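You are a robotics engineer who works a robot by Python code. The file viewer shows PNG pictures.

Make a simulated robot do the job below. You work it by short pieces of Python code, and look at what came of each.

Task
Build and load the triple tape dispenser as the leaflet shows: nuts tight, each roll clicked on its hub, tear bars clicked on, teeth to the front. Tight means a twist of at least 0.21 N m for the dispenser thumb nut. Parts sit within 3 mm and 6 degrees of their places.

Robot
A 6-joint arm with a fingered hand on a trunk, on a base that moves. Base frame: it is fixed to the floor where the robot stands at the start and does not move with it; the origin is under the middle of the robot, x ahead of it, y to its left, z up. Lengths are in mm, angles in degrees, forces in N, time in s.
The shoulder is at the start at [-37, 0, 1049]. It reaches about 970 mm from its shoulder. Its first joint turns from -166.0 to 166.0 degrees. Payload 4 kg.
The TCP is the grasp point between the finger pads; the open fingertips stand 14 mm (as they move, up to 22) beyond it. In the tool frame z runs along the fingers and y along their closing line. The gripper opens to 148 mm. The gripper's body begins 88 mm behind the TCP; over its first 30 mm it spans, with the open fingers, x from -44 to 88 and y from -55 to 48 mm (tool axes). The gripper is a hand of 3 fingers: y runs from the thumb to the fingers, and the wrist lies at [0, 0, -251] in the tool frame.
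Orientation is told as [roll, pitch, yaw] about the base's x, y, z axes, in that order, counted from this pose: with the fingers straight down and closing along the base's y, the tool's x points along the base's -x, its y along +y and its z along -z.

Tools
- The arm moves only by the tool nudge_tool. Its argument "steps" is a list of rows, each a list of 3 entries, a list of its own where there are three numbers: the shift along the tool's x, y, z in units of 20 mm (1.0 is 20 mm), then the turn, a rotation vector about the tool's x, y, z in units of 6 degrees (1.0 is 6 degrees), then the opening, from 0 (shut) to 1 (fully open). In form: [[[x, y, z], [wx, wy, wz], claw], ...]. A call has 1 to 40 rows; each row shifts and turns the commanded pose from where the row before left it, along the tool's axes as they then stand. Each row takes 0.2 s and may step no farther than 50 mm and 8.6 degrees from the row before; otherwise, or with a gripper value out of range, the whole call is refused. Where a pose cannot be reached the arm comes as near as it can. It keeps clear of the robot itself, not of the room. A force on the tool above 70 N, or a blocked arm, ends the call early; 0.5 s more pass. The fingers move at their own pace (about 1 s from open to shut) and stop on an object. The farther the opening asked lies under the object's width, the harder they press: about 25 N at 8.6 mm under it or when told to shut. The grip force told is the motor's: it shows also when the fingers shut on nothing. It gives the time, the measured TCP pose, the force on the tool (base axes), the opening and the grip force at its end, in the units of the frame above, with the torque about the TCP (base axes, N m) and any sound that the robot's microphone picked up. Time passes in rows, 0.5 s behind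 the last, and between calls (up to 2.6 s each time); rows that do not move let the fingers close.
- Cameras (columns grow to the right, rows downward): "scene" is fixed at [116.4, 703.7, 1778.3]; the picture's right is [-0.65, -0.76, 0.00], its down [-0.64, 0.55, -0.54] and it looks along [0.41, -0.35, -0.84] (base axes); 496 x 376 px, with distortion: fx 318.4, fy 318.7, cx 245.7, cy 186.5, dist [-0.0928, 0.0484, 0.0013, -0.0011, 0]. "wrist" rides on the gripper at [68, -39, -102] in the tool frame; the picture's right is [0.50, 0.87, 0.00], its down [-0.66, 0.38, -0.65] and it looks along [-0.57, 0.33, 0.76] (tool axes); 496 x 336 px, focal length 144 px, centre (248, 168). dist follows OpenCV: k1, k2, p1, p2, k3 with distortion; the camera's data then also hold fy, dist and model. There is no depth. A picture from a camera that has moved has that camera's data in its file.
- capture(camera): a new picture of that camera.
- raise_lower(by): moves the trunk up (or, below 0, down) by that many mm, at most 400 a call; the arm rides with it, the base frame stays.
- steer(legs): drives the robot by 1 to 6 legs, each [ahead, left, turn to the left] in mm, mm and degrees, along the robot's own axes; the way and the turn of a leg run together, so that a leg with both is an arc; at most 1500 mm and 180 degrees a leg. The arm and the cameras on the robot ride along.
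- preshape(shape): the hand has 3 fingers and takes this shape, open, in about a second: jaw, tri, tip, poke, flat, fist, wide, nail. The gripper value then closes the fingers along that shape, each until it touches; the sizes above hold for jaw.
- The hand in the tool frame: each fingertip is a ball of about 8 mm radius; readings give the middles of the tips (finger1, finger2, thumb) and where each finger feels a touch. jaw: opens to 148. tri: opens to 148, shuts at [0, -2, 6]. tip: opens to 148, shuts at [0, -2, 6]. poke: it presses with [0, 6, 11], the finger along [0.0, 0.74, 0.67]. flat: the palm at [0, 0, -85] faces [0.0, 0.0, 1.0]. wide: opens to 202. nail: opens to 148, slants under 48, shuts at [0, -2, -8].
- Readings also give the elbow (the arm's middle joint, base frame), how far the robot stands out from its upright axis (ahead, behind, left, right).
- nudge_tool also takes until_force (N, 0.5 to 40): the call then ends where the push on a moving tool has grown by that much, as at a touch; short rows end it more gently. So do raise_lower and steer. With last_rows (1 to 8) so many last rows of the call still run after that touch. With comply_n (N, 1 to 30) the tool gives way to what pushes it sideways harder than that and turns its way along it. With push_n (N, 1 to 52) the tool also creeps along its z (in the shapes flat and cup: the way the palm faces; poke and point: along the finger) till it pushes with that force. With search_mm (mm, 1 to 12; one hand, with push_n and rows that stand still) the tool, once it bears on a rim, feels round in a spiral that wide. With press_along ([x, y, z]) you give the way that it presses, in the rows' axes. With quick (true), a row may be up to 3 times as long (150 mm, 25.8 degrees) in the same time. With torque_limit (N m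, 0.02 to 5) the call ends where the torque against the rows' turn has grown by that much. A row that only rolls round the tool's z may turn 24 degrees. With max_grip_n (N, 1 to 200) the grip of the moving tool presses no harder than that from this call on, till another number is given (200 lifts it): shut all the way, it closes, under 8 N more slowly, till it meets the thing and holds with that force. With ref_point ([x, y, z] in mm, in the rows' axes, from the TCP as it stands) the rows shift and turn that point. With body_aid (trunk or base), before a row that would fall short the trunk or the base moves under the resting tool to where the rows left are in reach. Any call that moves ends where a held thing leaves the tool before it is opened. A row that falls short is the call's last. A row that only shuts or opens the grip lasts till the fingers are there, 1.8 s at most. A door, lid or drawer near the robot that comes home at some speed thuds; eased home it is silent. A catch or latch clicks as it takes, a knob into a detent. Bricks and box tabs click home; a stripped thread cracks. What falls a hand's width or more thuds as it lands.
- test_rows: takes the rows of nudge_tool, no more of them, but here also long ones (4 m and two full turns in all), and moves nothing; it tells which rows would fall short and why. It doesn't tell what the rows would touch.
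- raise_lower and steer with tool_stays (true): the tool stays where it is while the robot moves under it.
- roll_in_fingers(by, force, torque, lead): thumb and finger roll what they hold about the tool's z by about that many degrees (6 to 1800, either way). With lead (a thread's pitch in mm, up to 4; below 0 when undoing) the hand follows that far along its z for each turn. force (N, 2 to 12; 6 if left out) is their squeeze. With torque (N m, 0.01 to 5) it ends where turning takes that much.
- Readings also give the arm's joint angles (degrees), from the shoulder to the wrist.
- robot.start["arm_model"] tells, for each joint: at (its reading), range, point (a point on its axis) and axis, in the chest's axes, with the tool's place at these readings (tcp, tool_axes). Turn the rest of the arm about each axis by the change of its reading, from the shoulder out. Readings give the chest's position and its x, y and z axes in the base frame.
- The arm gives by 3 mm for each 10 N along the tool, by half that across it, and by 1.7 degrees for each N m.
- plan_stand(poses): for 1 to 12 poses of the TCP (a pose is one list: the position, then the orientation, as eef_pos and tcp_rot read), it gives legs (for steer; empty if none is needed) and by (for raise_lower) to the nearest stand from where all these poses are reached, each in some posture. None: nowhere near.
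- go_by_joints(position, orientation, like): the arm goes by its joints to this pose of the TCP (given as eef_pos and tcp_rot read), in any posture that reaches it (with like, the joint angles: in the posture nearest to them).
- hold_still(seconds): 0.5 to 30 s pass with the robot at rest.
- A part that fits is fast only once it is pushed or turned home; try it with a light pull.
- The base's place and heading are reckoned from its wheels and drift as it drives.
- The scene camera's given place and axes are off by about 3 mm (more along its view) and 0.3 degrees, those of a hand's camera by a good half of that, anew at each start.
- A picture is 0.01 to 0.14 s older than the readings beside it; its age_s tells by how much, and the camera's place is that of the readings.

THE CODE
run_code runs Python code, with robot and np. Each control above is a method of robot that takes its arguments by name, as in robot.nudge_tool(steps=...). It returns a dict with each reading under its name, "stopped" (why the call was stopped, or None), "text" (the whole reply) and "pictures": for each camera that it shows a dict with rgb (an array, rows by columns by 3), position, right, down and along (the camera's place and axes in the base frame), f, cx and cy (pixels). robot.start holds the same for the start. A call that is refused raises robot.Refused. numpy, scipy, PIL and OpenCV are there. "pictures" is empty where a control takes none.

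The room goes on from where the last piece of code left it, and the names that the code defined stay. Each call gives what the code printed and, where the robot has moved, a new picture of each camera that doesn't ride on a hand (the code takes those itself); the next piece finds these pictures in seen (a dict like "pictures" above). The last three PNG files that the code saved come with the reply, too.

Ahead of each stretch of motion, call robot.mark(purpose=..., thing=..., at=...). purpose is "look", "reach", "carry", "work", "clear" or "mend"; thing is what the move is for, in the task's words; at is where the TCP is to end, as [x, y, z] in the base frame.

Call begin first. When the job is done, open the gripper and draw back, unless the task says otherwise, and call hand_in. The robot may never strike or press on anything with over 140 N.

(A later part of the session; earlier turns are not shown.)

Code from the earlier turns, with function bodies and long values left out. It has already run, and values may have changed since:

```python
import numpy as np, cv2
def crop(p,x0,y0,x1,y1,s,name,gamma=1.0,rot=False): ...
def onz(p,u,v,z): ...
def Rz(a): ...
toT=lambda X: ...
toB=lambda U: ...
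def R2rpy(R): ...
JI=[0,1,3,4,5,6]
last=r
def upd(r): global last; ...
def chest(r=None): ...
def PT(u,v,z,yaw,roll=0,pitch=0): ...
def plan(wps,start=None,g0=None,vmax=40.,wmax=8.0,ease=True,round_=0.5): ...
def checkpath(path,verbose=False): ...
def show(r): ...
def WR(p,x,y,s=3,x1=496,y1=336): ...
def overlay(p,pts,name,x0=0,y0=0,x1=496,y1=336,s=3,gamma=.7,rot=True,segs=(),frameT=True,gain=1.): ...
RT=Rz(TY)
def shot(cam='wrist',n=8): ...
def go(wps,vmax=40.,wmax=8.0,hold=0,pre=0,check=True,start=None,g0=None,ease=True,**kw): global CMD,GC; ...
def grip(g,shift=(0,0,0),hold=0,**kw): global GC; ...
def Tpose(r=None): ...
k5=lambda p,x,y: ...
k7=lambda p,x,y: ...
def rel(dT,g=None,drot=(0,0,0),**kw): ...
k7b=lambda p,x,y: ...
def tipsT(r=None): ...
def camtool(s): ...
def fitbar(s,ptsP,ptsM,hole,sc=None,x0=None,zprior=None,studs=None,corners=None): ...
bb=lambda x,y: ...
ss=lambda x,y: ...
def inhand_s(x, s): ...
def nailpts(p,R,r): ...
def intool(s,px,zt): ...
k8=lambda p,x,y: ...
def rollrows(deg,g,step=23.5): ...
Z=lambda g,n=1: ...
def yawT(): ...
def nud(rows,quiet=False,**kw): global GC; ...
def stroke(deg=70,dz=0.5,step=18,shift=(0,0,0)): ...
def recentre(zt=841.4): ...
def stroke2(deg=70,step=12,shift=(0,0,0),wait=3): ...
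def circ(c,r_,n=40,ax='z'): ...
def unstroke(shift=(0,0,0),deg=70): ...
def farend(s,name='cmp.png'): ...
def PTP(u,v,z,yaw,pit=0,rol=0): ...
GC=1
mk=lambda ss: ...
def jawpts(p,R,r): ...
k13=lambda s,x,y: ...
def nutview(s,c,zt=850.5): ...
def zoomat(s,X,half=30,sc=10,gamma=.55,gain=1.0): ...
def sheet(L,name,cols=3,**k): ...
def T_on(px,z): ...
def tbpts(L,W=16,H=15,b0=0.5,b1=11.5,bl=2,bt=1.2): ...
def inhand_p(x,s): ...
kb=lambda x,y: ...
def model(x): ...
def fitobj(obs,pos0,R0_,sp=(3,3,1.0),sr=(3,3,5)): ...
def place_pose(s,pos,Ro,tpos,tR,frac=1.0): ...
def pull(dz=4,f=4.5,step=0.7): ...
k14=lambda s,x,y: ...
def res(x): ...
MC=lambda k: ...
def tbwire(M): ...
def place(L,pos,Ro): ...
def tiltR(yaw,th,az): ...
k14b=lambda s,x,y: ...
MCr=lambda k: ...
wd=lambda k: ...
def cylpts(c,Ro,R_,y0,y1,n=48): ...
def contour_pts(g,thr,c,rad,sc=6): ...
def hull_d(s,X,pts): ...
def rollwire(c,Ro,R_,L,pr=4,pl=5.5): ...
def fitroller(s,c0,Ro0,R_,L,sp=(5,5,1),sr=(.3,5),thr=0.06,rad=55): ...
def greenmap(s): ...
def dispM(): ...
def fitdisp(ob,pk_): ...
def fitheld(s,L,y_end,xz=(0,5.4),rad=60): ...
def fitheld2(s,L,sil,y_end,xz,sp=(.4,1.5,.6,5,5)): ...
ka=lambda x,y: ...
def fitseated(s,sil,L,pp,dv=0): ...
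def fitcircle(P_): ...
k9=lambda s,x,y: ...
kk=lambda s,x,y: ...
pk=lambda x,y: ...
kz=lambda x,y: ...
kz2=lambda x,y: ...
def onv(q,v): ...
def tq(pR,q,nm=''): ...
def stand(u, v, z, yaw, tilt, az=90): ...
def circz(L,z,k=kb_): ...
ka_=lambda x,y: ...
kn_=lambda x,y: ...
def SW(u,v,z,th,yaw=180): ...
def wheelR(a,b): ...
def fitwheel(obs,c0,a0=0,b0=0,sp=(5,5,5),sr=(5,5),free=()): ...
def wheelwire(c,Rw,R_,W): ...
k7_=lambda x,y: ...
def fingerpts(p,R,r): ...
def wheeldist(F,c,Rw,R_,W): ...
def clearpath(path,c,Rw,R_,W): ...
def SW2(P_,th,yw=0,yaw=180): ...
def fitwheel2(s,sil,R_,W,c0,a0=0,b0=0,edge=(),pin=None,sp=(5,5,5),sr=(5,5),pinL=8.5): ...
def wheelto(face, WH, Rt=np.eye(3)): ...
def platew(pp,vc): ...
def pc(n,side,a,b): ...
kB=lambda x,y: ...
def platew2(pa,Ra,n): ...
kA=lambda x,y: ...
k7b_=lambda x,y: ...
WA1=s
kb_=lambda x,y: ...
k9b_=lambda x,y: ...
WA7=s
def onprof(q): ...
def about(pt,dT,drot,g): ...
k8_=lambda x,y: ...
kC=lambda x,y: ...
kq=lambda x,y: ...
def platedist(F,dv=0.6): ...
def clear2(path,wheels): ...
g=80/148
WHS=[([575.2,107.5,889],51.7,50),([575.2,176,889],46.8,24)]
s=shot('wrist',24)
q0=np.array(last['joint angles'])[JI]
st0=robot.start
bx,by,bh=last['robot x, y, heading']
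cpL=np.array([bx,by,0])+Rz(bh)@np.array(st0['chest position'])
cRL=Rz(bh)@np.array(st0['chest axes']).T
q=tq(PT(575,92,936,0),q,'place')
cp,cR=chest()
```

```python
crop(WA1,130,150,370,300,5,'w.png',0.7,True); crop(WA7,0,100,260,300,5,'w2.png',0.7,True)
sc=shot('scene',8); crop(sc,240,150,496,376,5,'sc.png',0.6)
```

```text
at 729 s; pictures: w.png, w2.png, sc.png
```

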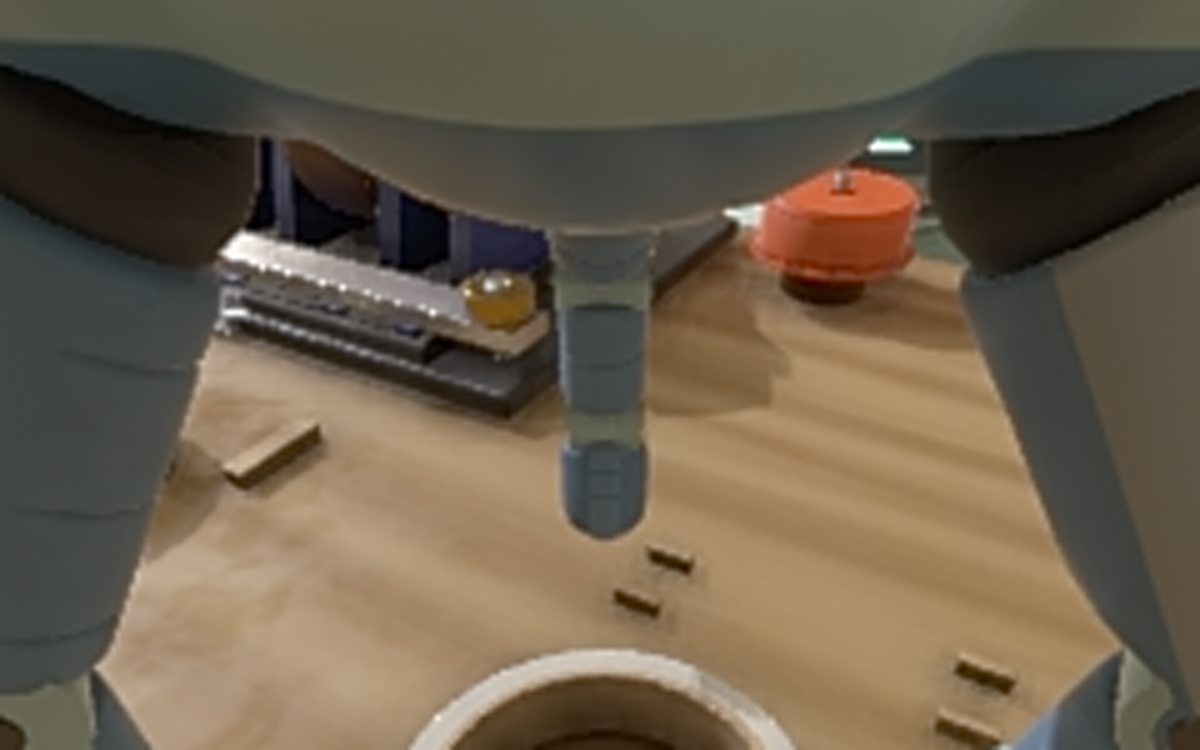

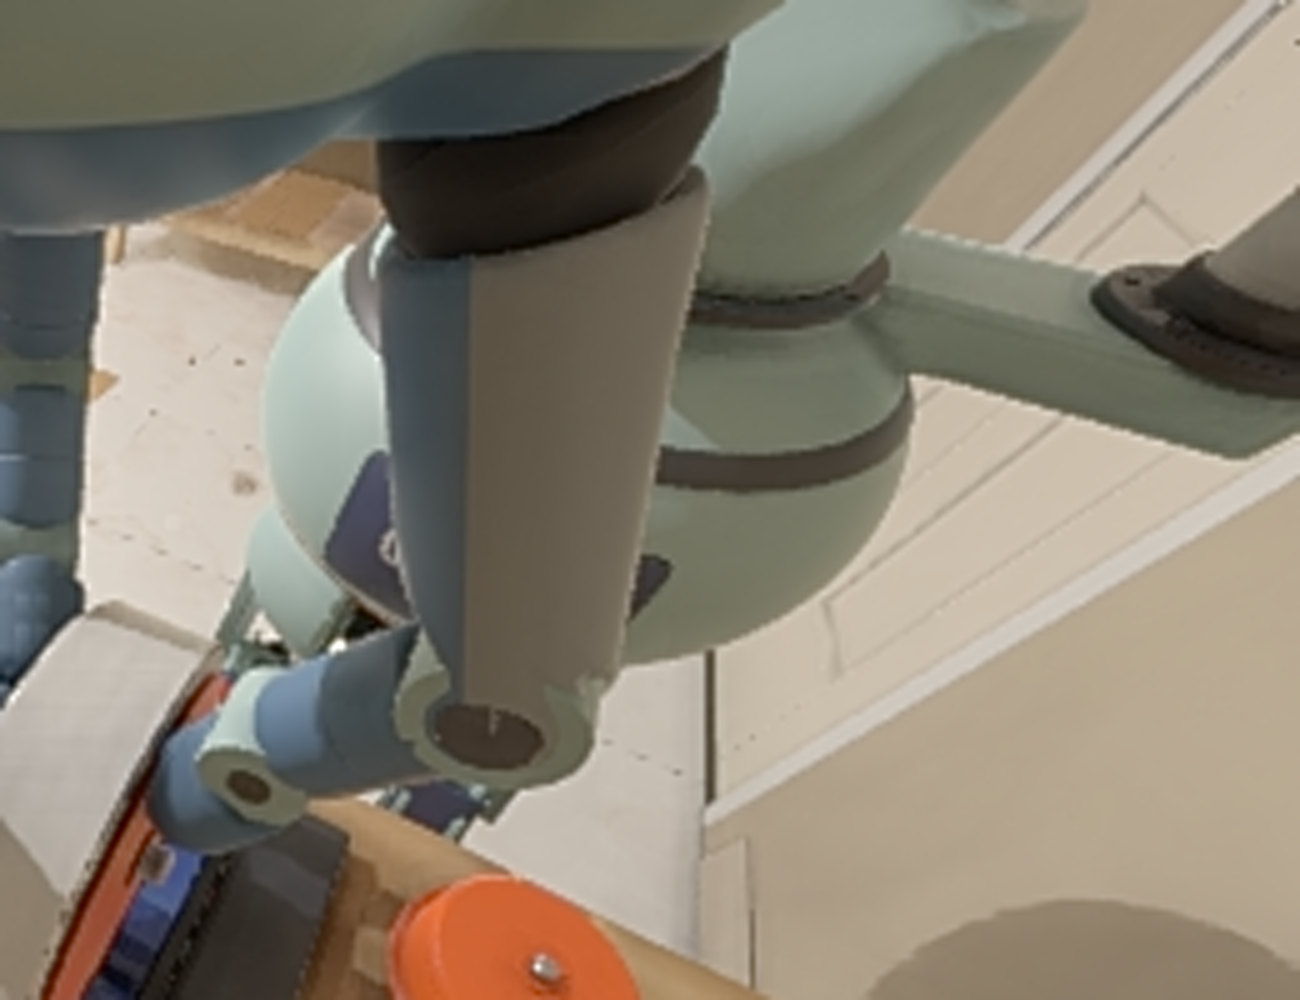

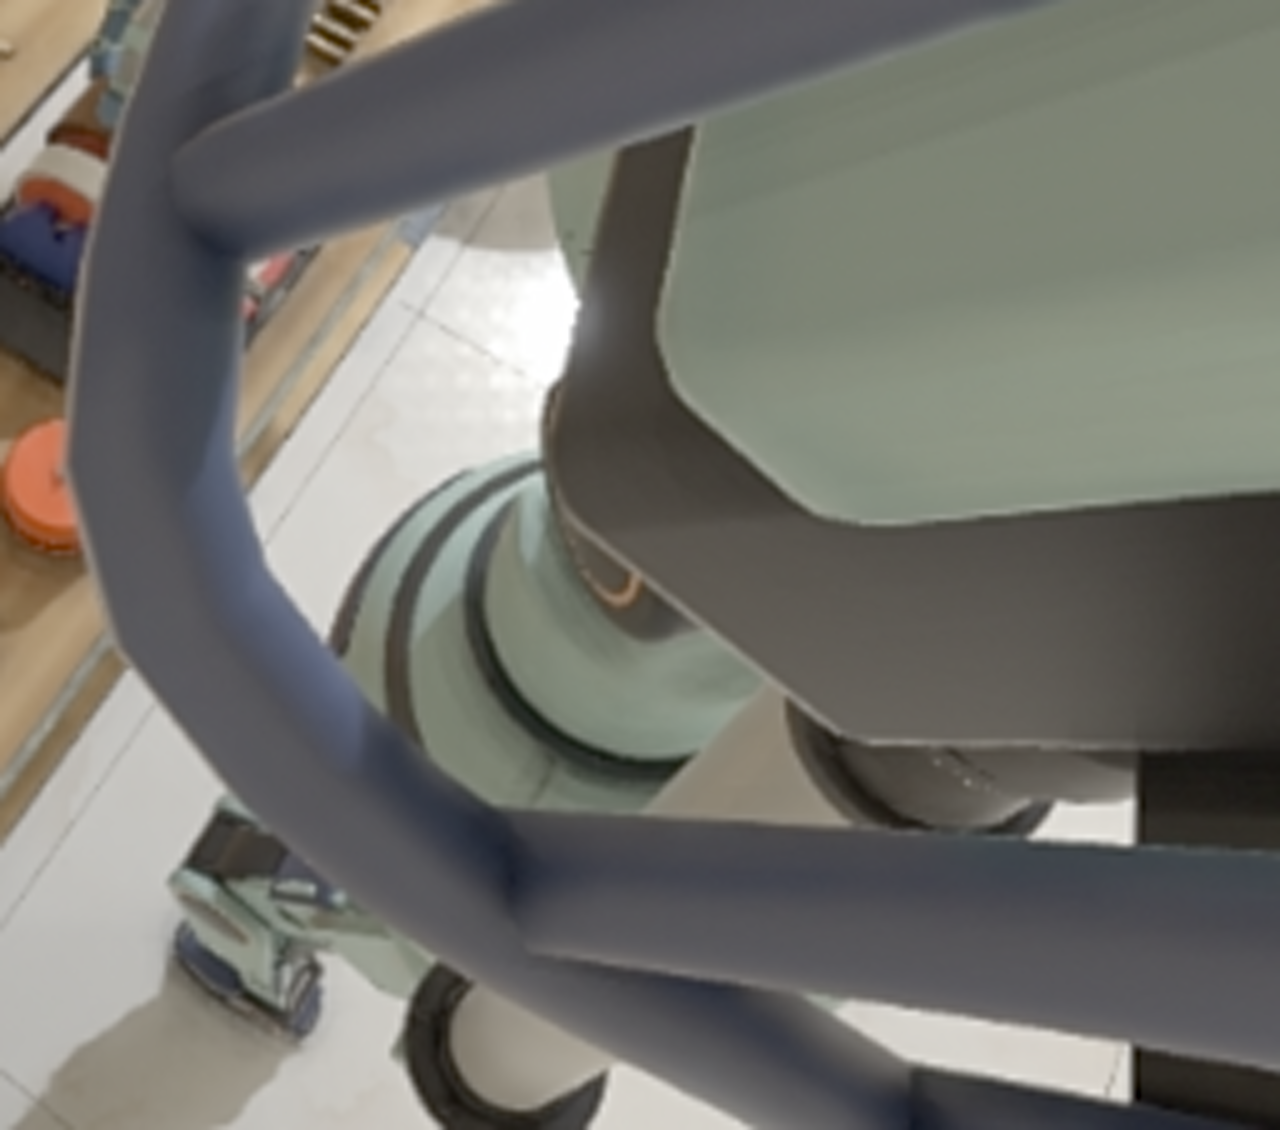

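```python
robot.mark(purpose="reach",thing="white tape roll",at=toB([797,139,827]).tolist())
g=110/148
wps=[SW(575.6,101,932,45)+(80/148,),SW(578,98,962,38)+(82/148,),(toB([640,112,982]),tiltR(215,18,90),95/148),PT(760,136,972,285)+(g,),PT(796,139,962,300)+(g,)]
path=plan(wps,g0=GC,vmax=30,wmax=8); clear2(path[:6],WHS)
r=go(wps,vmax=30,wmax=8)
s=shot('wrist',12); print(camtool(s)[0]); crop(s,0,0,496,336,3,'w.png',0.7,True)
```

```text
[576. 101. 933.] 80 [10.2, 35.9] [16.9  9.  47.2 73.3]
[578.  98. 962.] 82 [19.7, 53.4] [32.  31.  70.8 90.4]
[585.  98. 969.] 85 [25.0, 56.2] [31.6 34.7 75.  92.7]
[596. 101. 975.] 87 [28.1, 57.0] [33.6 39.  76.9 92.7]
[609. 104. 979.] 90 [30.9, 56.5] [36.8 43.3 76.9 90.9]
[624. 108. 981.] 92 [34.8, 55.4] [39.2 46.4 75.3 88. ]
rows 19 ik err 0.0 qmin [ 10.4  30.4  73.1   1.1  53.3 -43.6] qmax [ 39.7  45.  102.2  36.2  71.5  27. ]
t 733.1 T: [797.7 139.6 961.1] rpyT [  0.2   0.6 -60. ] F [-0.2  0.1 -0.7] M [-0.02, 0.0, -0.01] w 108.7 ff 0.0 q [10.5, 45.5, 0.0, 72.1, 1.8, 57.6, -44.0]
    fingertips: [[53.5, 31.4, 6.3], [-53.9, 31.1, 5.5], [0.2, -61.0, 6.5]]
    joints allow a turn about the tool's z of: [210.0, -120.0]
    stops so far: 1
[796.5 139.1 960.7]
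at 733 s; pictures: scene, w.png
```

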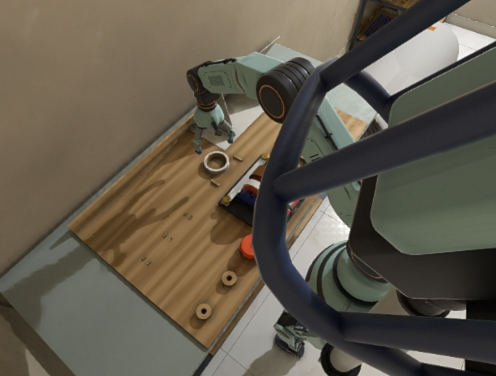

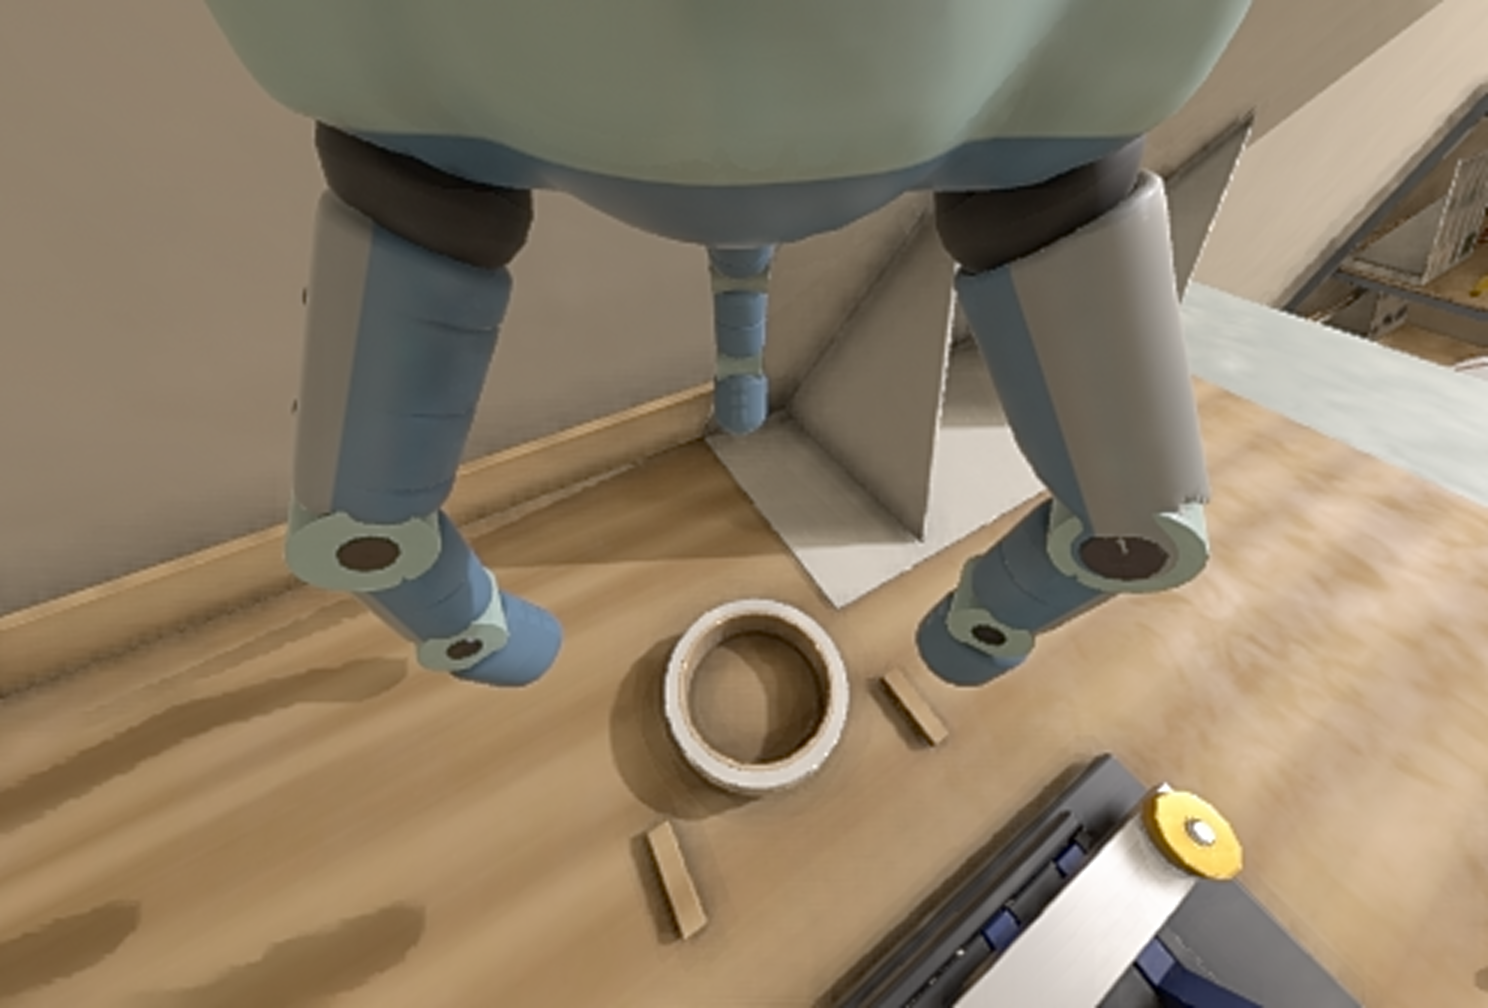

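```python
r=upd(robot.raise_lower(by=-90)); show(r); print(toT(np.array(r['chest position'])))
s=shot('wrist',16); WB1=s; print(camtool(s)[0]); crop(s,180,80,300,195,10,'w.png',0.9,True)
```

```text
t 734.7 T: [797.6 141.2 872. ] rpyT [  0.1   0.7 -60. ] F [ 0.2  0.6 -0.2] M [0.03, 0.03, 0.02] w 108.7 ff 0.0 q [10.3, 44.2, 0.0, 64.2, 2.7, 62.1, -44.0]
    fingertips: [[53.5, 31.4, 6.3], [-53.9, 31.1, 5.5], [0.3, -62.6, 6.0]]
    stops so far: 1
[ 136.9  279.3 1069.3]
[795.3 139.5 872.2]
at 735 s; pictures: scene, w.png
```

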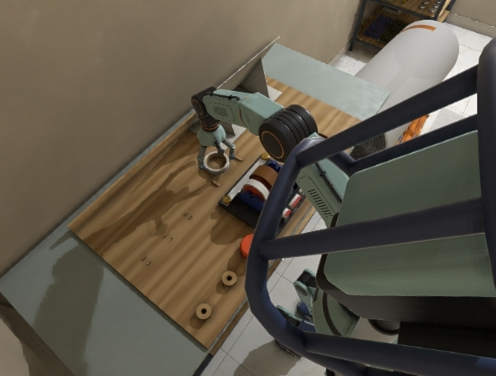

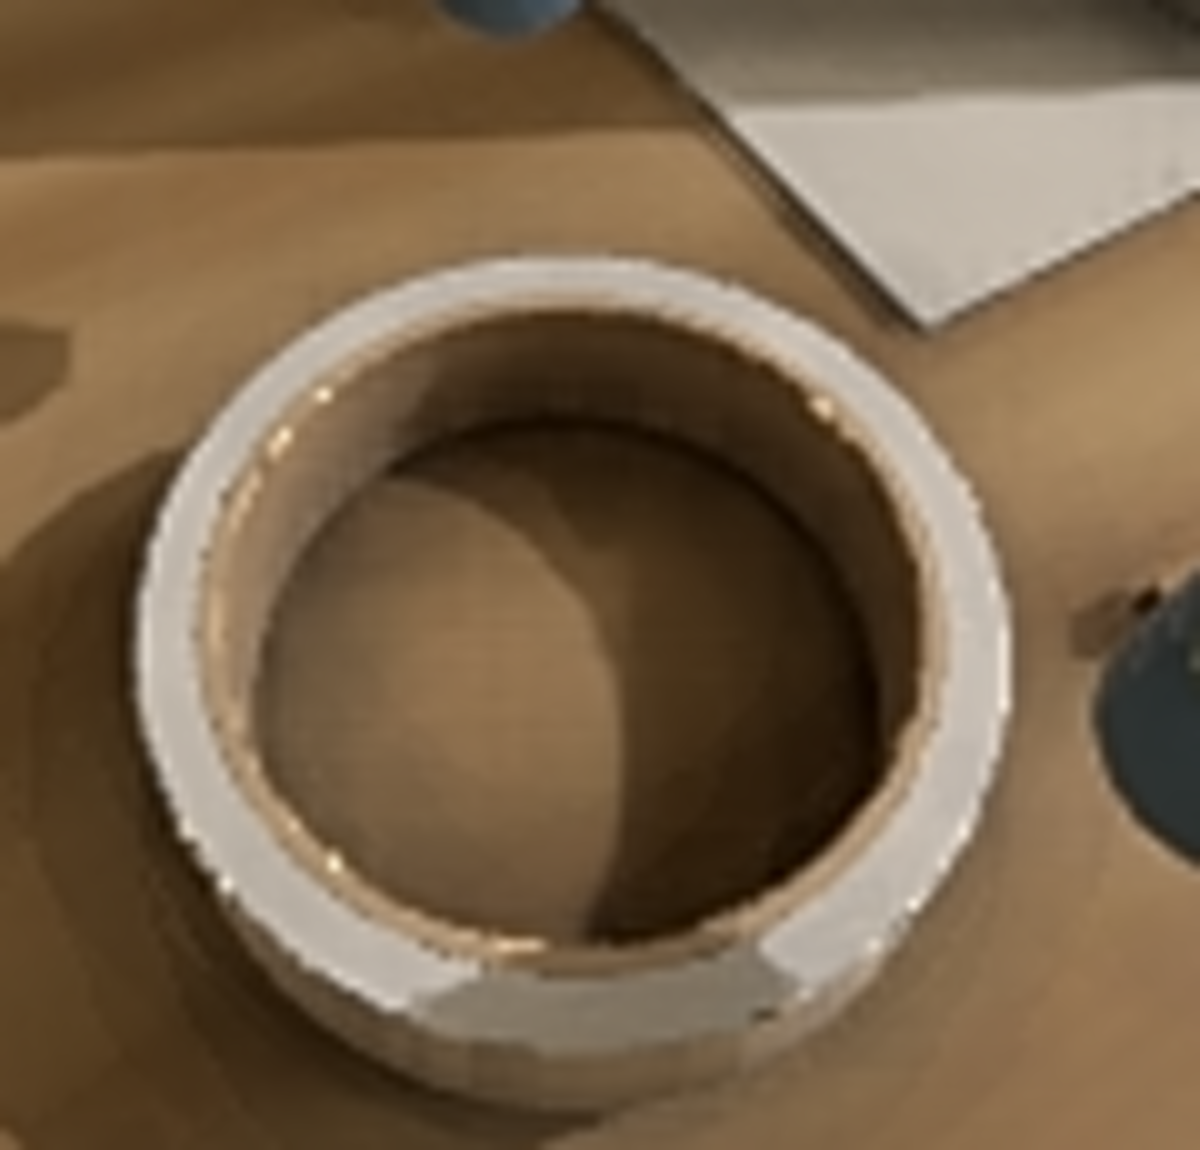

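```python
kb_=lambda x,y:WR(s,x,y,10,300,195)
outer=[(570,253),(420,280),(280,365),(180,490),(135,660),(170,810),(260,925),(400,1010),(575,1047),(750,1018),(880,940),(975,810),(1013,660),(980,505),(885,375),(740,285)]
ro=circz(outer,833,kb_); Pc,Rc=camtool(s); print(ro); dd=np.r_[ro[0]-Pc[:2],0]; print(dd)
zz=827.3-(Pc[2]+Tpose()[0][2])/2
r=go([rel(dd+[0,0,-20],g,(-0.1,-0.6,0)),rel(dd+[0,0,zz],108/148,(-0.1,-0.6,0))],vmax=12,hold=1,until_force=4)
if not r['stopped']:
    g=76/148
    r=grip(g,hold=3,max_grip_n=30)
s=shot('wrist',12); WB2=s; print(camtool(s)[0]); crop(s,175,85,315,215,9,'w.png',0.9,True)
```

```text
(array([791.3, 133.2]), np.float64(46.492534801537644), np.float64(1.093285316054903))
[-3.9 -6.4  0. ]
rows 5 ik err 0.0 qmin [ 10.5  44.3  65.1   2.7  56.2 -44.8] qmax [ 10.8  46.9  67.    3.   61.  -44.2]
t 737.0 T: [792.  132.9 827.7] rpyT [  0.6   0.3 -60.1] F [ 0.2 -0.1  0.3] M [0.0, 0.0, -0.01] w 108.7 ff 0.1 q [10.9, 46.9, 0.0, 67.0, 3.0, 56.0, -45.0]
    fingertips: [[53.5, 31.4, 6.3], [-53.9, 31.1, 5.5], [0.3, -62.6, 6.0]]
    joints allow a turn about the tool's z of: [210.0, -120.0]
    stops so far: 1
t 738.5 T: [792.  132.9 827.7] rpyT [  0.6   0.2 -60.1] F [ 1.  -0.2 -0.6] M [0.02, 0.03, -0.01] w 87.4 ff 25.1 q [10.9, 46.9, 0.0, 67.1, 3.0, 56.0, -45.0]
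    mean force: [-0.17, 0.17, 0.11]
    fingertips: [[45.1, 26.1, 5.8], [-42.2, 23.7, 5.8], [0.7, -54.8, 6.4]]
    touch: [[41.6, 22.7, 5.8], [-37.2, 22.0, 5.8], [0.4, -49.4, 5.6]]
    joints allow a turn about the tool's z of: [210.0, -120.0]
    stops so far: 1
[791.1 131.6 827. ]
at 739 s; pictures: scene, w.png
```

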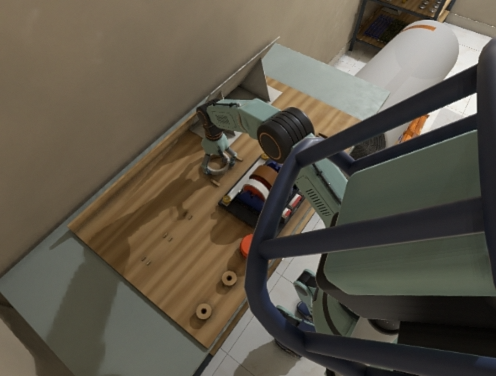

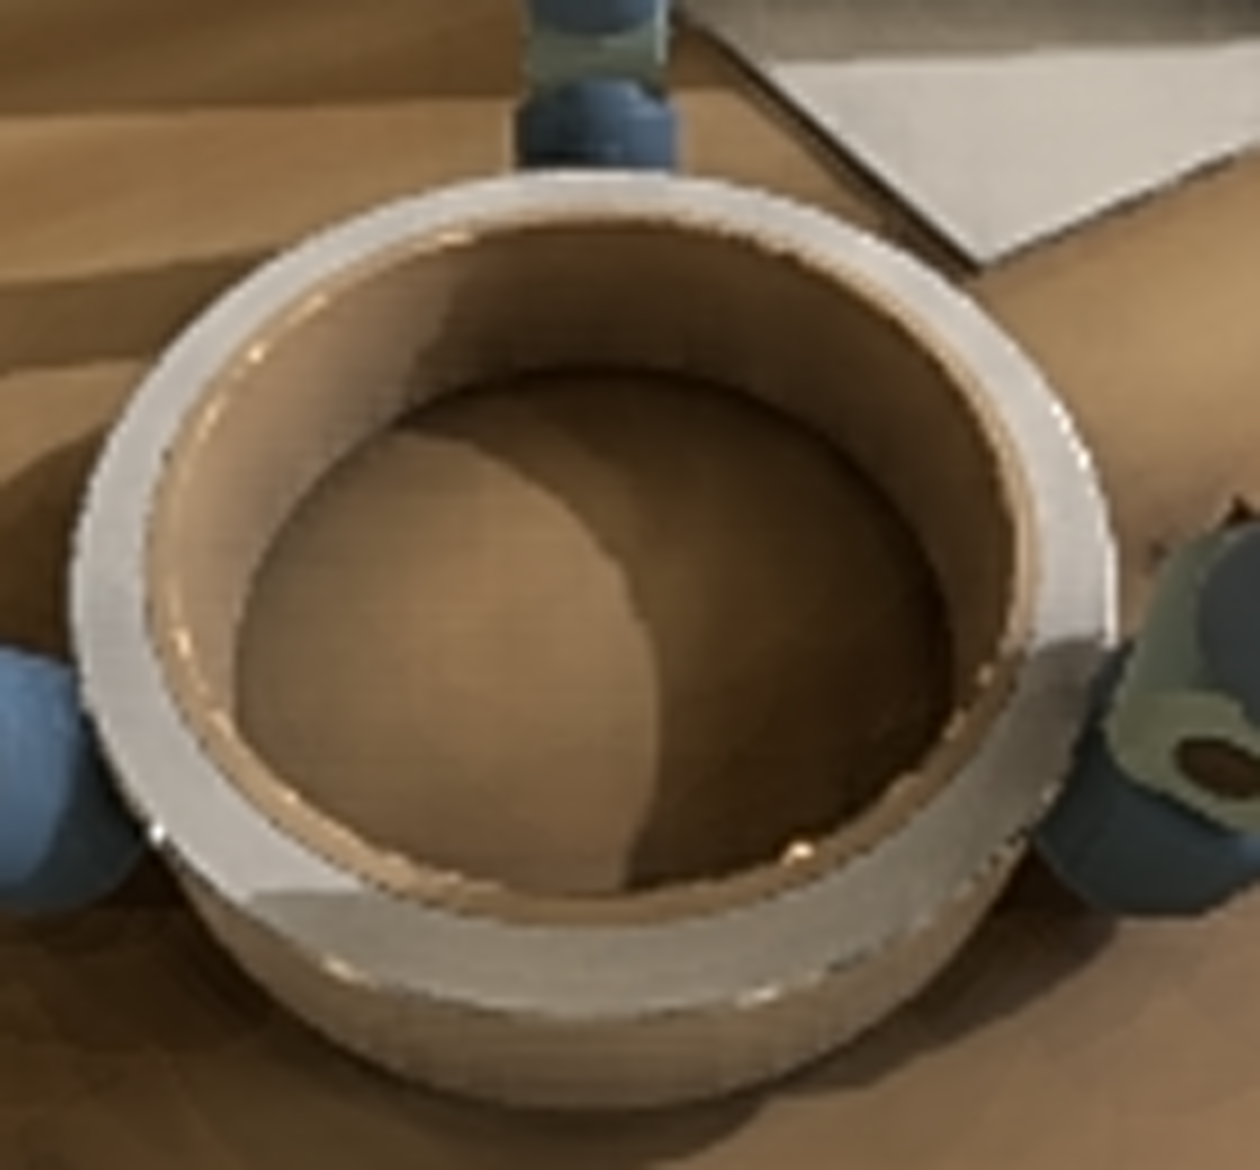

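```python
robot.mark(purpose="carry",thing="white tape roll",at=toB([484.5,335,848]).tolist())
wps=[rel([0,1,22],g),PT(778,175,890,-60)+(g,),PT(700,300,920,-60)+(g,),PT(510,336,914,-60)+(g,),PT(484.5,334.5,893,-60)+(g,)]
r=go(wps,vmax=32,hold=1)
s=shot('wrist',16); WB3=s; print(camtool(s)[0]); crop(s,175,85,315,215,9,'w.png',0.9,True)
```

```text
rows 16 ik err 0.0 qmin [-13.4   2.   67.2  -4.5  30.6 -44.7] qmax [ 10.9  45.2 137.4   2.9  59.3 -15.5]
t 742.4 T: [483.6 334.5 890.7] rpyT [ -0.1   0.  -60.1] F [-0.3  0.6  0.4] M [-0.04, 0.02, -0.02] w 87.4 ff 25.3 q [-13.1, 2.5, 0.0, 137.6, -4.4, 30.2, -15.8]
    fingertips: [[45.1, 26.1, 5.8], [-40.7, 22.6, 5.8], [0.7, -54.8, 6.4]]
    touch: [[42.4, 23.5, 6.2], [-36.9, 22.0, 6.0], [-0.2, -49.2, 6.2]]
    joints allow a turn about the tool's z of: [190.0, -150.0]
    stops so far: 1
[482.6 334.3 890.8]
at 742 s; pictures: scene, w.png
```

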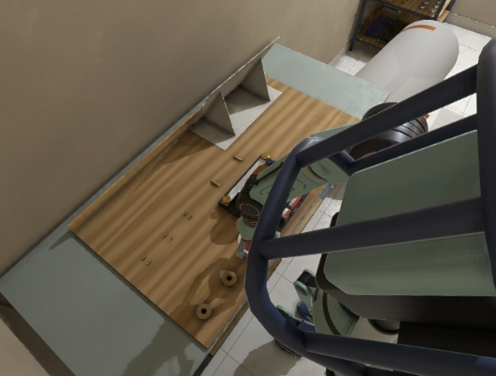

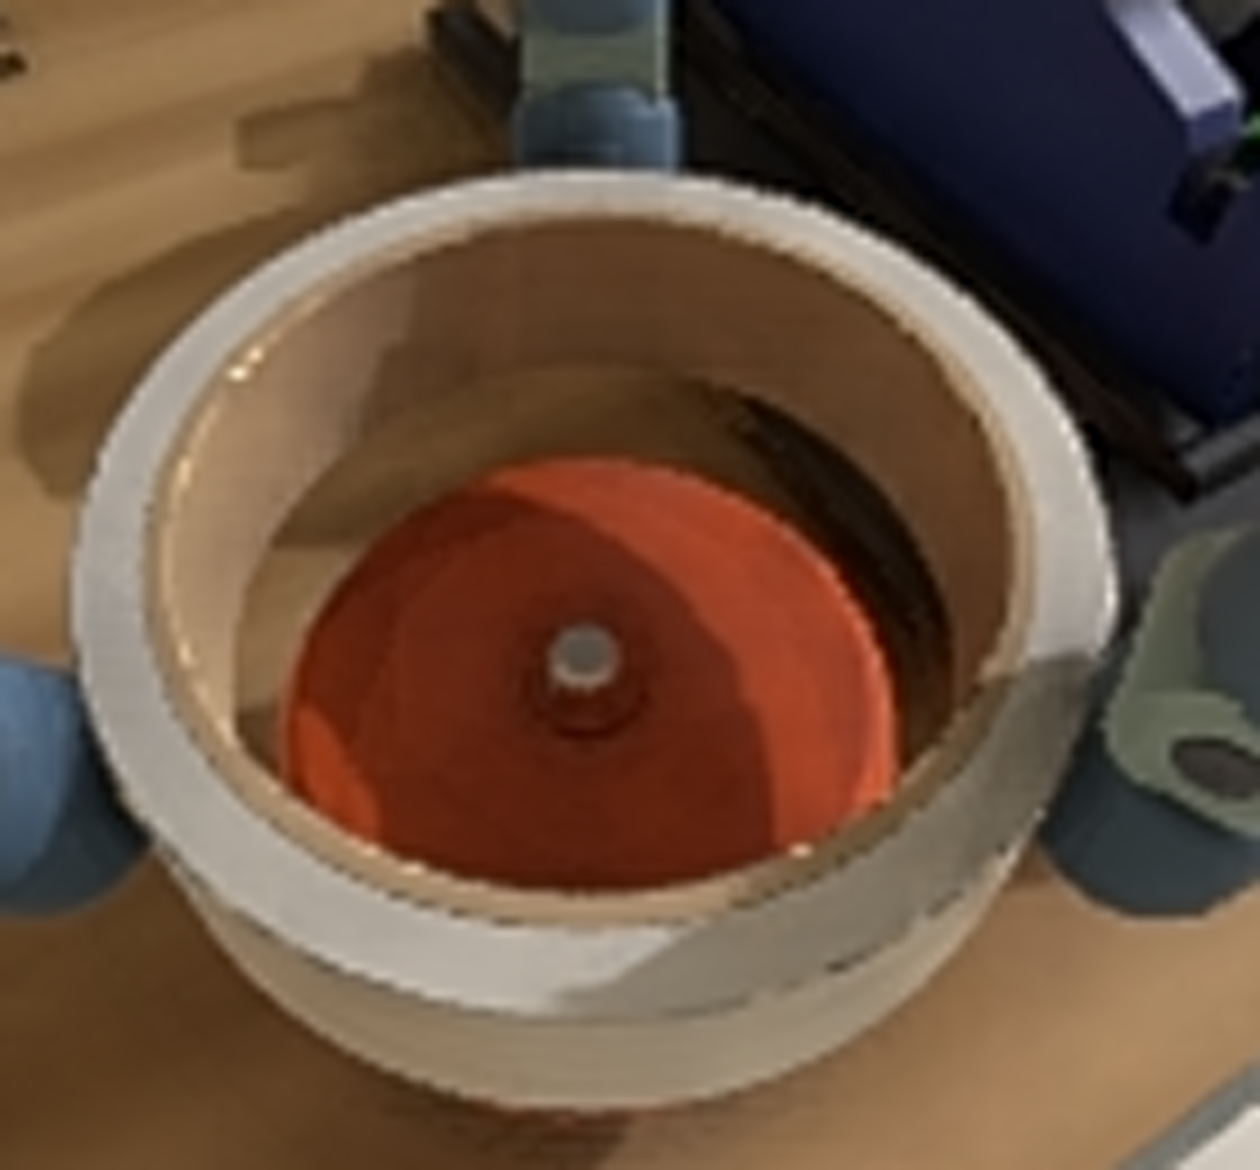

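```python
k9b_=lambda x,y:WR(s,x,y,9,315,215)
Pc,Rc=camtool(s)
outer=[(600,168),(440,192),(290,258),(160,370),(85,510),(72,620),(130,800),(260,925),(420,997),(590,1020),(770,995),(930,915),(1050,790),(1117,590),(1092,455),(1005,330),(875,235),(745,186)]
ib=[(235,700),(260,560),(345,452),(460,390),(600,366),(730,390),(850,465),(925,565),(953,670)]
far=[(281,735),(305,635),(370,545),(460,482),(585,456),(700,474),(790,530),(865,625),(898,745)]
zt=Pc[2]+5.5
ro=circz(outer,zt,k9b_); ri=circz(ib,zt-24,k9b_); print('roll',ro,ri, Rc.T@(np.r_[ro[0],zt]-Pc))
for z in (852,854.5): print(z,circz(far,z,k9b_),toT(onz(*k9b_(585,655),z+6.8)).round(1))
```

```text
roll (array([480. , 334.4]), np.float64(47.36563333409767), np.float64(0.7780346632372286)) (array([480.4, 334.9]), np.float64(38.12088274217492), np.float64(0.34068085141075244)) [ 1.5 -2.1 -5.5]
852 (array([483.4, 333.8]), np.float64(36.643413638921956), np.float64(0.5570264243844747)) [484.4 333.6 858.8]
854.5 (array([482.2, 334.5]), np.float64(35.991937069506), np.float64(0.5471231531548995)) [483.1 334.3 861.3]
at 742 s; pictures: none, as the robot has not moved
```

```python
robot.mark(purpose="work",thing="white tape roll onto narrow hub",at=toB([485.5,334,848]).tolist())
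r=go([rel([2.6,-0.4,-12],g),rel([2.6,-0.4,-48],g)],vmax=7,until_force=9)
s=shot('wrist',12); print(camtool(s)[0]); crop(s,175,85,315,215,9,'w.png',0.9,True)
```

```text
rows 8 ik err 0.0 qmin [-13.1   3.1 137.6  -6.   21.5 -15.6] qmax [-12.7  10.4 138.6  -4.6  29.7 -14.4]
t 745.1 T: [487.2 332.8 848.3] rpyT [  0.    0.1 -60.1] F [-0.4 -0.3  1.7] M [0.05, -0.04, 0.0] w 87.4 ff 24.7 q [-12.6, 9.7, 0.0, 138.3, -5.4, 22.4, -15.2]
    fingertips: [[45.1, 26.1, 5.8], [-40.7, 22.6, 5.8], [0.7, -54.8, 6.4]]
    touch: [[42.3, 22.6, 4.9], [-37.5, 22.1, 6.4], [0.6, -49.0, 5.8]]
    joints allow a turn about the tool's z of: [180.0, -160.0]
    heard: snap
    stops so far: 1
    stopped in row 8: the force on the tool changed by as much as was asked; the commanded pose now lies on the row's line, as far along as the tool got
[486.9 333.1 847.3]
at 745 s; pictures: scene, w.png
```

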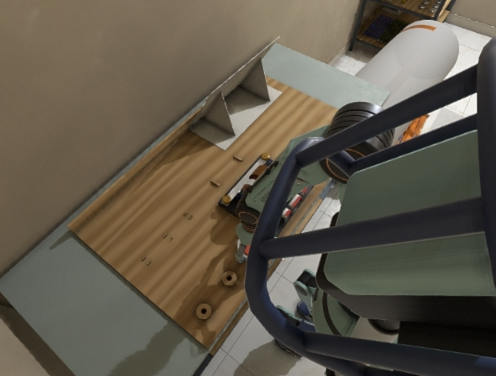

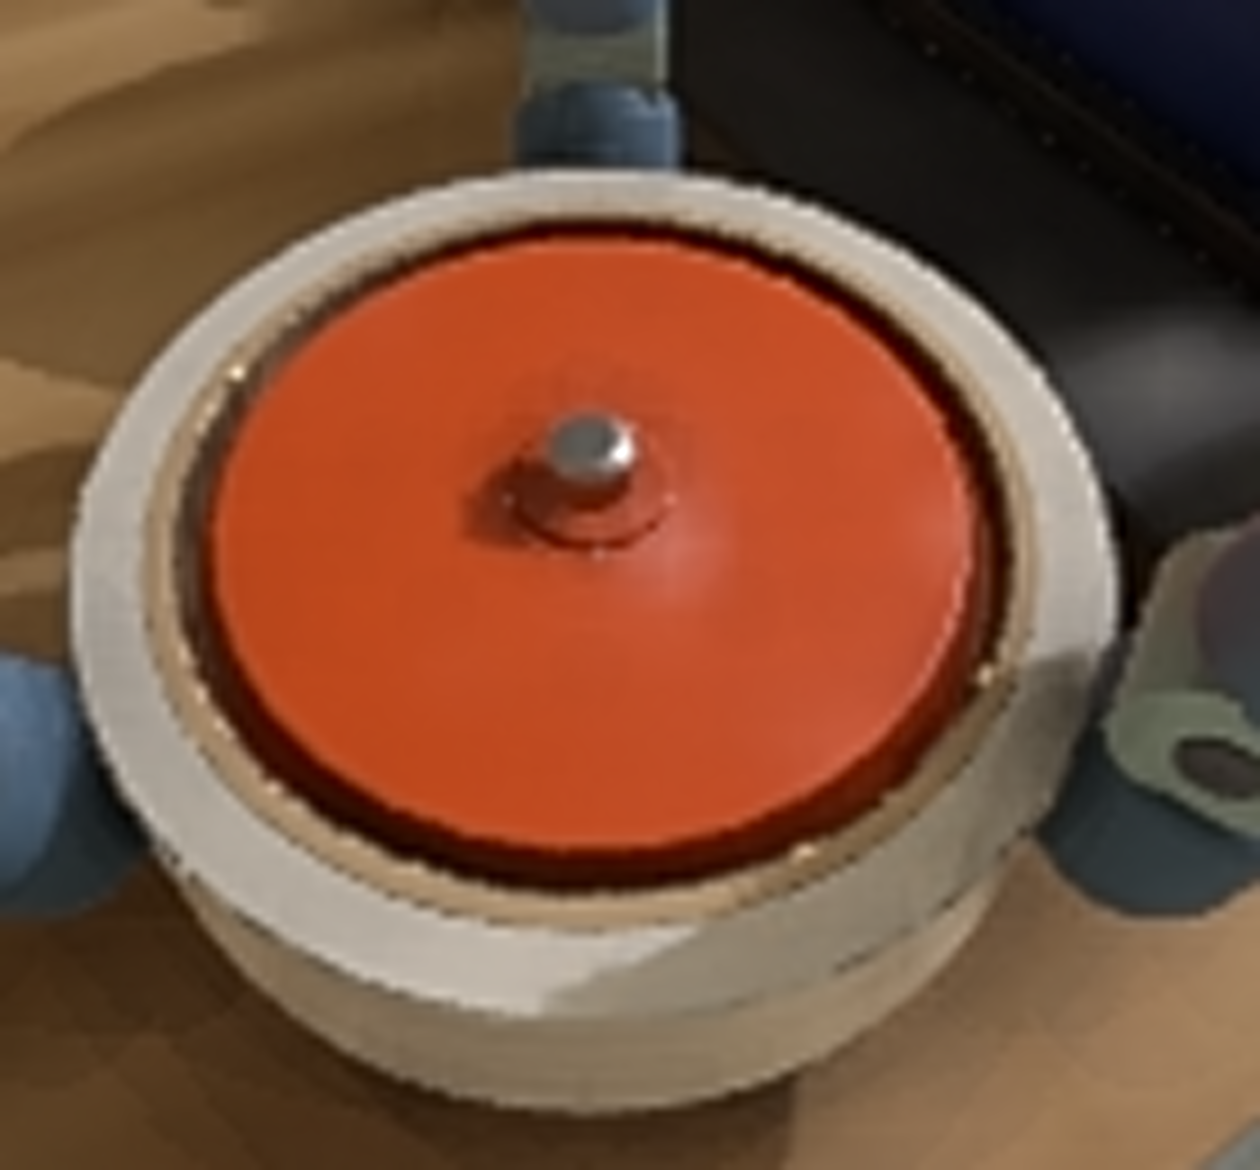

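```python
print(Tpose())
s=shot('wrist',1)
```

```text
(array([487.2, 332.8, 848.3]), array([[-0.5,  0.9, -0. ],
       [ 0.9,  0.5,  0. ],
       [ 0. ,  0. , -1. ]]))
at 745 s; pictures: none, as the robot has not moved
```

```python
s=shot('wrist',6); crop(s,0,0,496,336,2,'w.png',0.7,True)
sc=shot('scene',6); crop(sc,0,0,496,376,2,'sc.png',0.8)
print(GC*148, last.get('text'))
```

```text
76.0 time: 745.1
eef_pos: [399.1, 434.6, 848.3]
tcp_rot: [0.0, 0.1, -47.0]
wrist_force: [-0.3, -0.4, 1.7]
torque: [0.06, -0.03, 0.0]
gripper_width: 87.4
finger_force: 24.7
shape: tip
fingertips: [[45.1, 26.1, 5.8], [-40.7, 22.6, 5.8], [0.7, -54.8, 6.4]]
touch: [[42.3, 22.6, 4.9], [-37.5, 22.1, 6.4], [0.6, -49.0, 5.8]]
joint angles: [-12.6, 9.7, 0.0, 138.3, -5.4, 22.4, -15.2]
elbow: [249.3, 358.5, 1404.9]
joints allow a turn about the tool's z of: [180.0, -160.0]
trunk travel left (down, up): [-216.0, 101.0]
robot x, y, heading: [134.1, 315.4, 10.5]
stands out: [357.0, 305.0, 355.0, 260.0]
chest position: [69.4, 304.4, 1068.2]
chest axes: [[0.9684, 0.18, -0.1728], [-0.1827, 0.9832, 0.0001], [0.1699, 0.0315, 0.985]]
heard: snap
stops so far: 1
stopped in row 8: the force on the tool changed by as much as was asked; the commanded pose now lies on the row's line, as far along as the tool got
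at 745 s; pictures: w.png, sc.png
```

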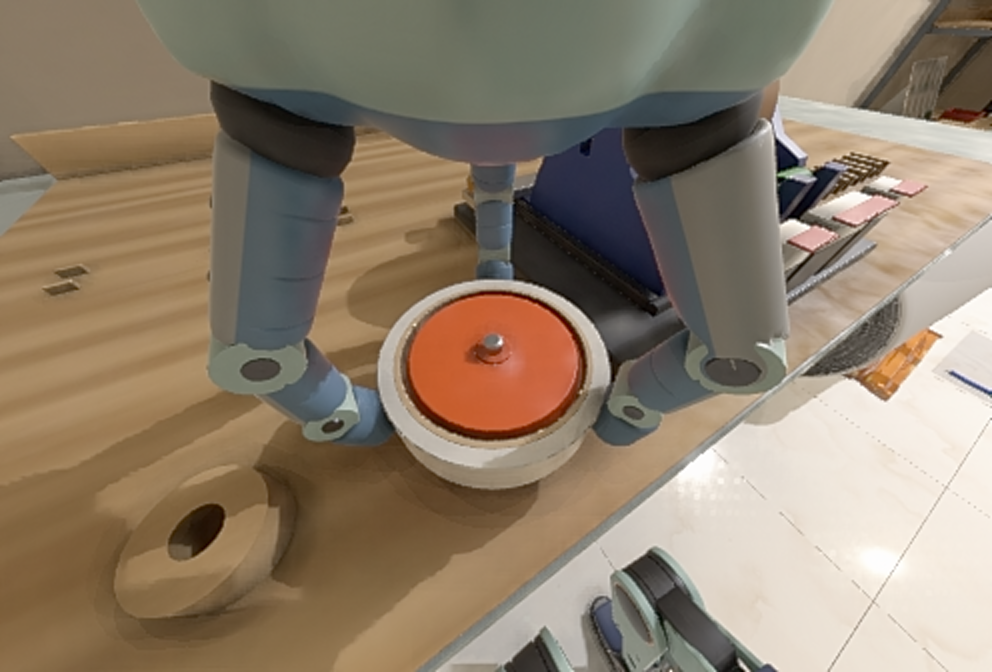

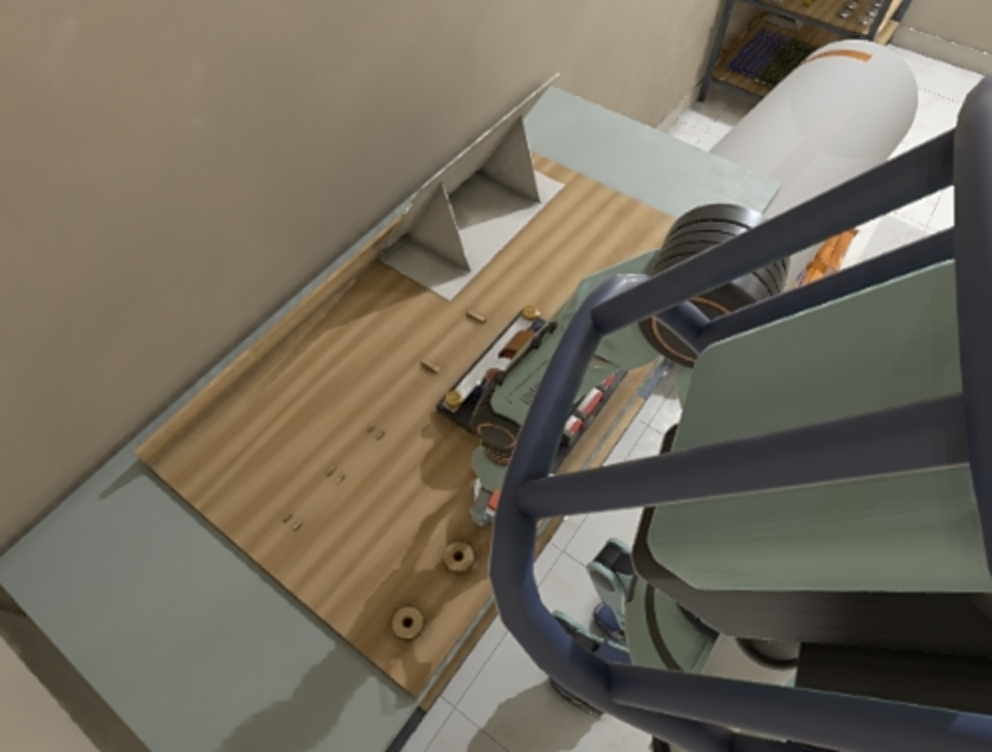

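```python
robot.mark(purpose='carry',thing='last white roll on its hub',at=toB([640,580,854]).tolist())
r=go([rel([0,0,32])],vmax=12)
s=shot('wrist',6); crop(s,0,0,496,336,2,'w.png',0.7,True)
```

```text
rows 4 ik err 0.0 qmin [-12.6   4.4 137.5  -5.1  23.6 -16.2] qmax [-12.4   8.5 138.3  -4.3  28.5 -15.6]
t 746.3 T: [487.5 333.8 879.4] rpyT [  0.    0.  -60.1] F [-0.4 -0.  -0.5] M [0.05, -0.01, 0.01] w 87.4 ff 25.2 q [-13.0, 4.7, 0.0, 137.5, -4.6, 28.2, -15.7]
    fingertips: [[45.1, 26.1, 5.8], [-40.7, 22.6, 5.8], [0.7, -54.8, 6.4]]
    touch: [[42.4, 22.7, 6.6], [-36.8, 22.1, 5.8], [-0.4, -48.9, 5.5]]
    joints allow a turn about the tool's z of: [190.0, -150.0]
    stops so far: 1
at 746 s; pictures: scene, w.png
```

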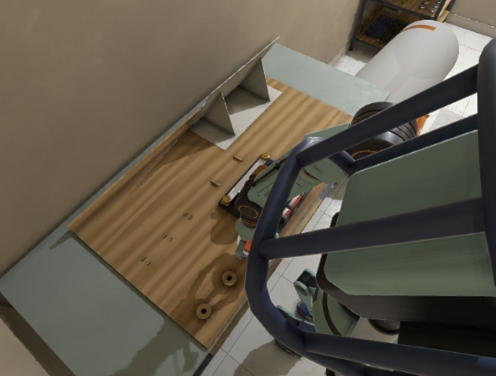

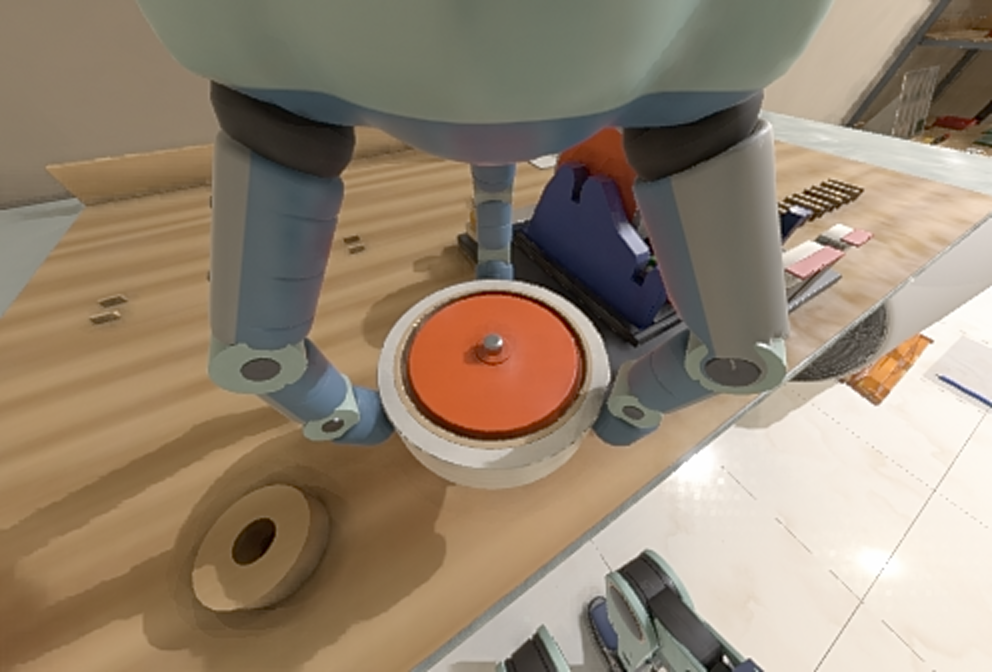

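```python
g=76/148
wps=[SW(505,360,905,10,yaw=-60)+(g,),SW(570,470,922,42,yaw=-60)+(g,),SW(628,565,900,74,yaw=-60)+(g,),SW(640,580,874,84,yaw=-60)+(g,)]
path=plan(wps,g0=GC,vmax=30,wmax=6); print(checkpath(path))
for p,R,g_ in path[::3]+[path[-1]]:
    F=fingerpts(toT(p),RT.T@R,87.4/2+8); print(toT(p).round(0),'table',round((F[:,2]-F[:,3]).min()-809,1))
r=go(wps,vmax=30,wmax=6)
s=shot('wrist',6); crop(s,0,0,496,336,2,'w.png',0.7,True)
```

```text
rows 16 ik err 0.0 qmin [ -11.7    2.8  104.     2.1   29.8 -103.5] qmax [ -6.   49.6 136.4  93.3  81.3 -22.8]
4.728884444876744e-12
[493. 341. 889.] table 63.1
[524. 392. 914.] table 80.6
[559. 452. 921.] table 82.7
[592. 508. 919.] table 75.9
[623. 557. 904.] table 59.5
[640. 580. 874.] table 26.3
[640. 580. 874.] table 26.3
rows 16 ik err 0.0 qmin [ -11.7    2.8  104.     2.1   29.8 -103.5] qmax [ -6.   49.6 136.4  93.3  81.3 -22.8]
t 749.9 T: [637.9 580.1 874.7] rpyT [ 78.2  59.4 -10.2] F [-0.6 -0.6 -0.7] M [-0.01, -0.02, 0.0] w 87.3 ff 24.6 q [-8.4, 49.7, 0.0, 104.1, 93.4, 81.2, -103.7]
    fingertips: [[45.1, 26.1, 5.8], [-40.7, 22.6, 5.8], [0.7, -54.8, 6.4]]
    touch: [[41.5, 22.1, 6.2], [-37.0, 22.2, 6.2], [-0.3, -49.3, 6.3]]
    joints allow a turn about the tool's z of: [270.0, -60.0]
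    stops so far: 1
at 750 s; pictures: scene, w.png
```

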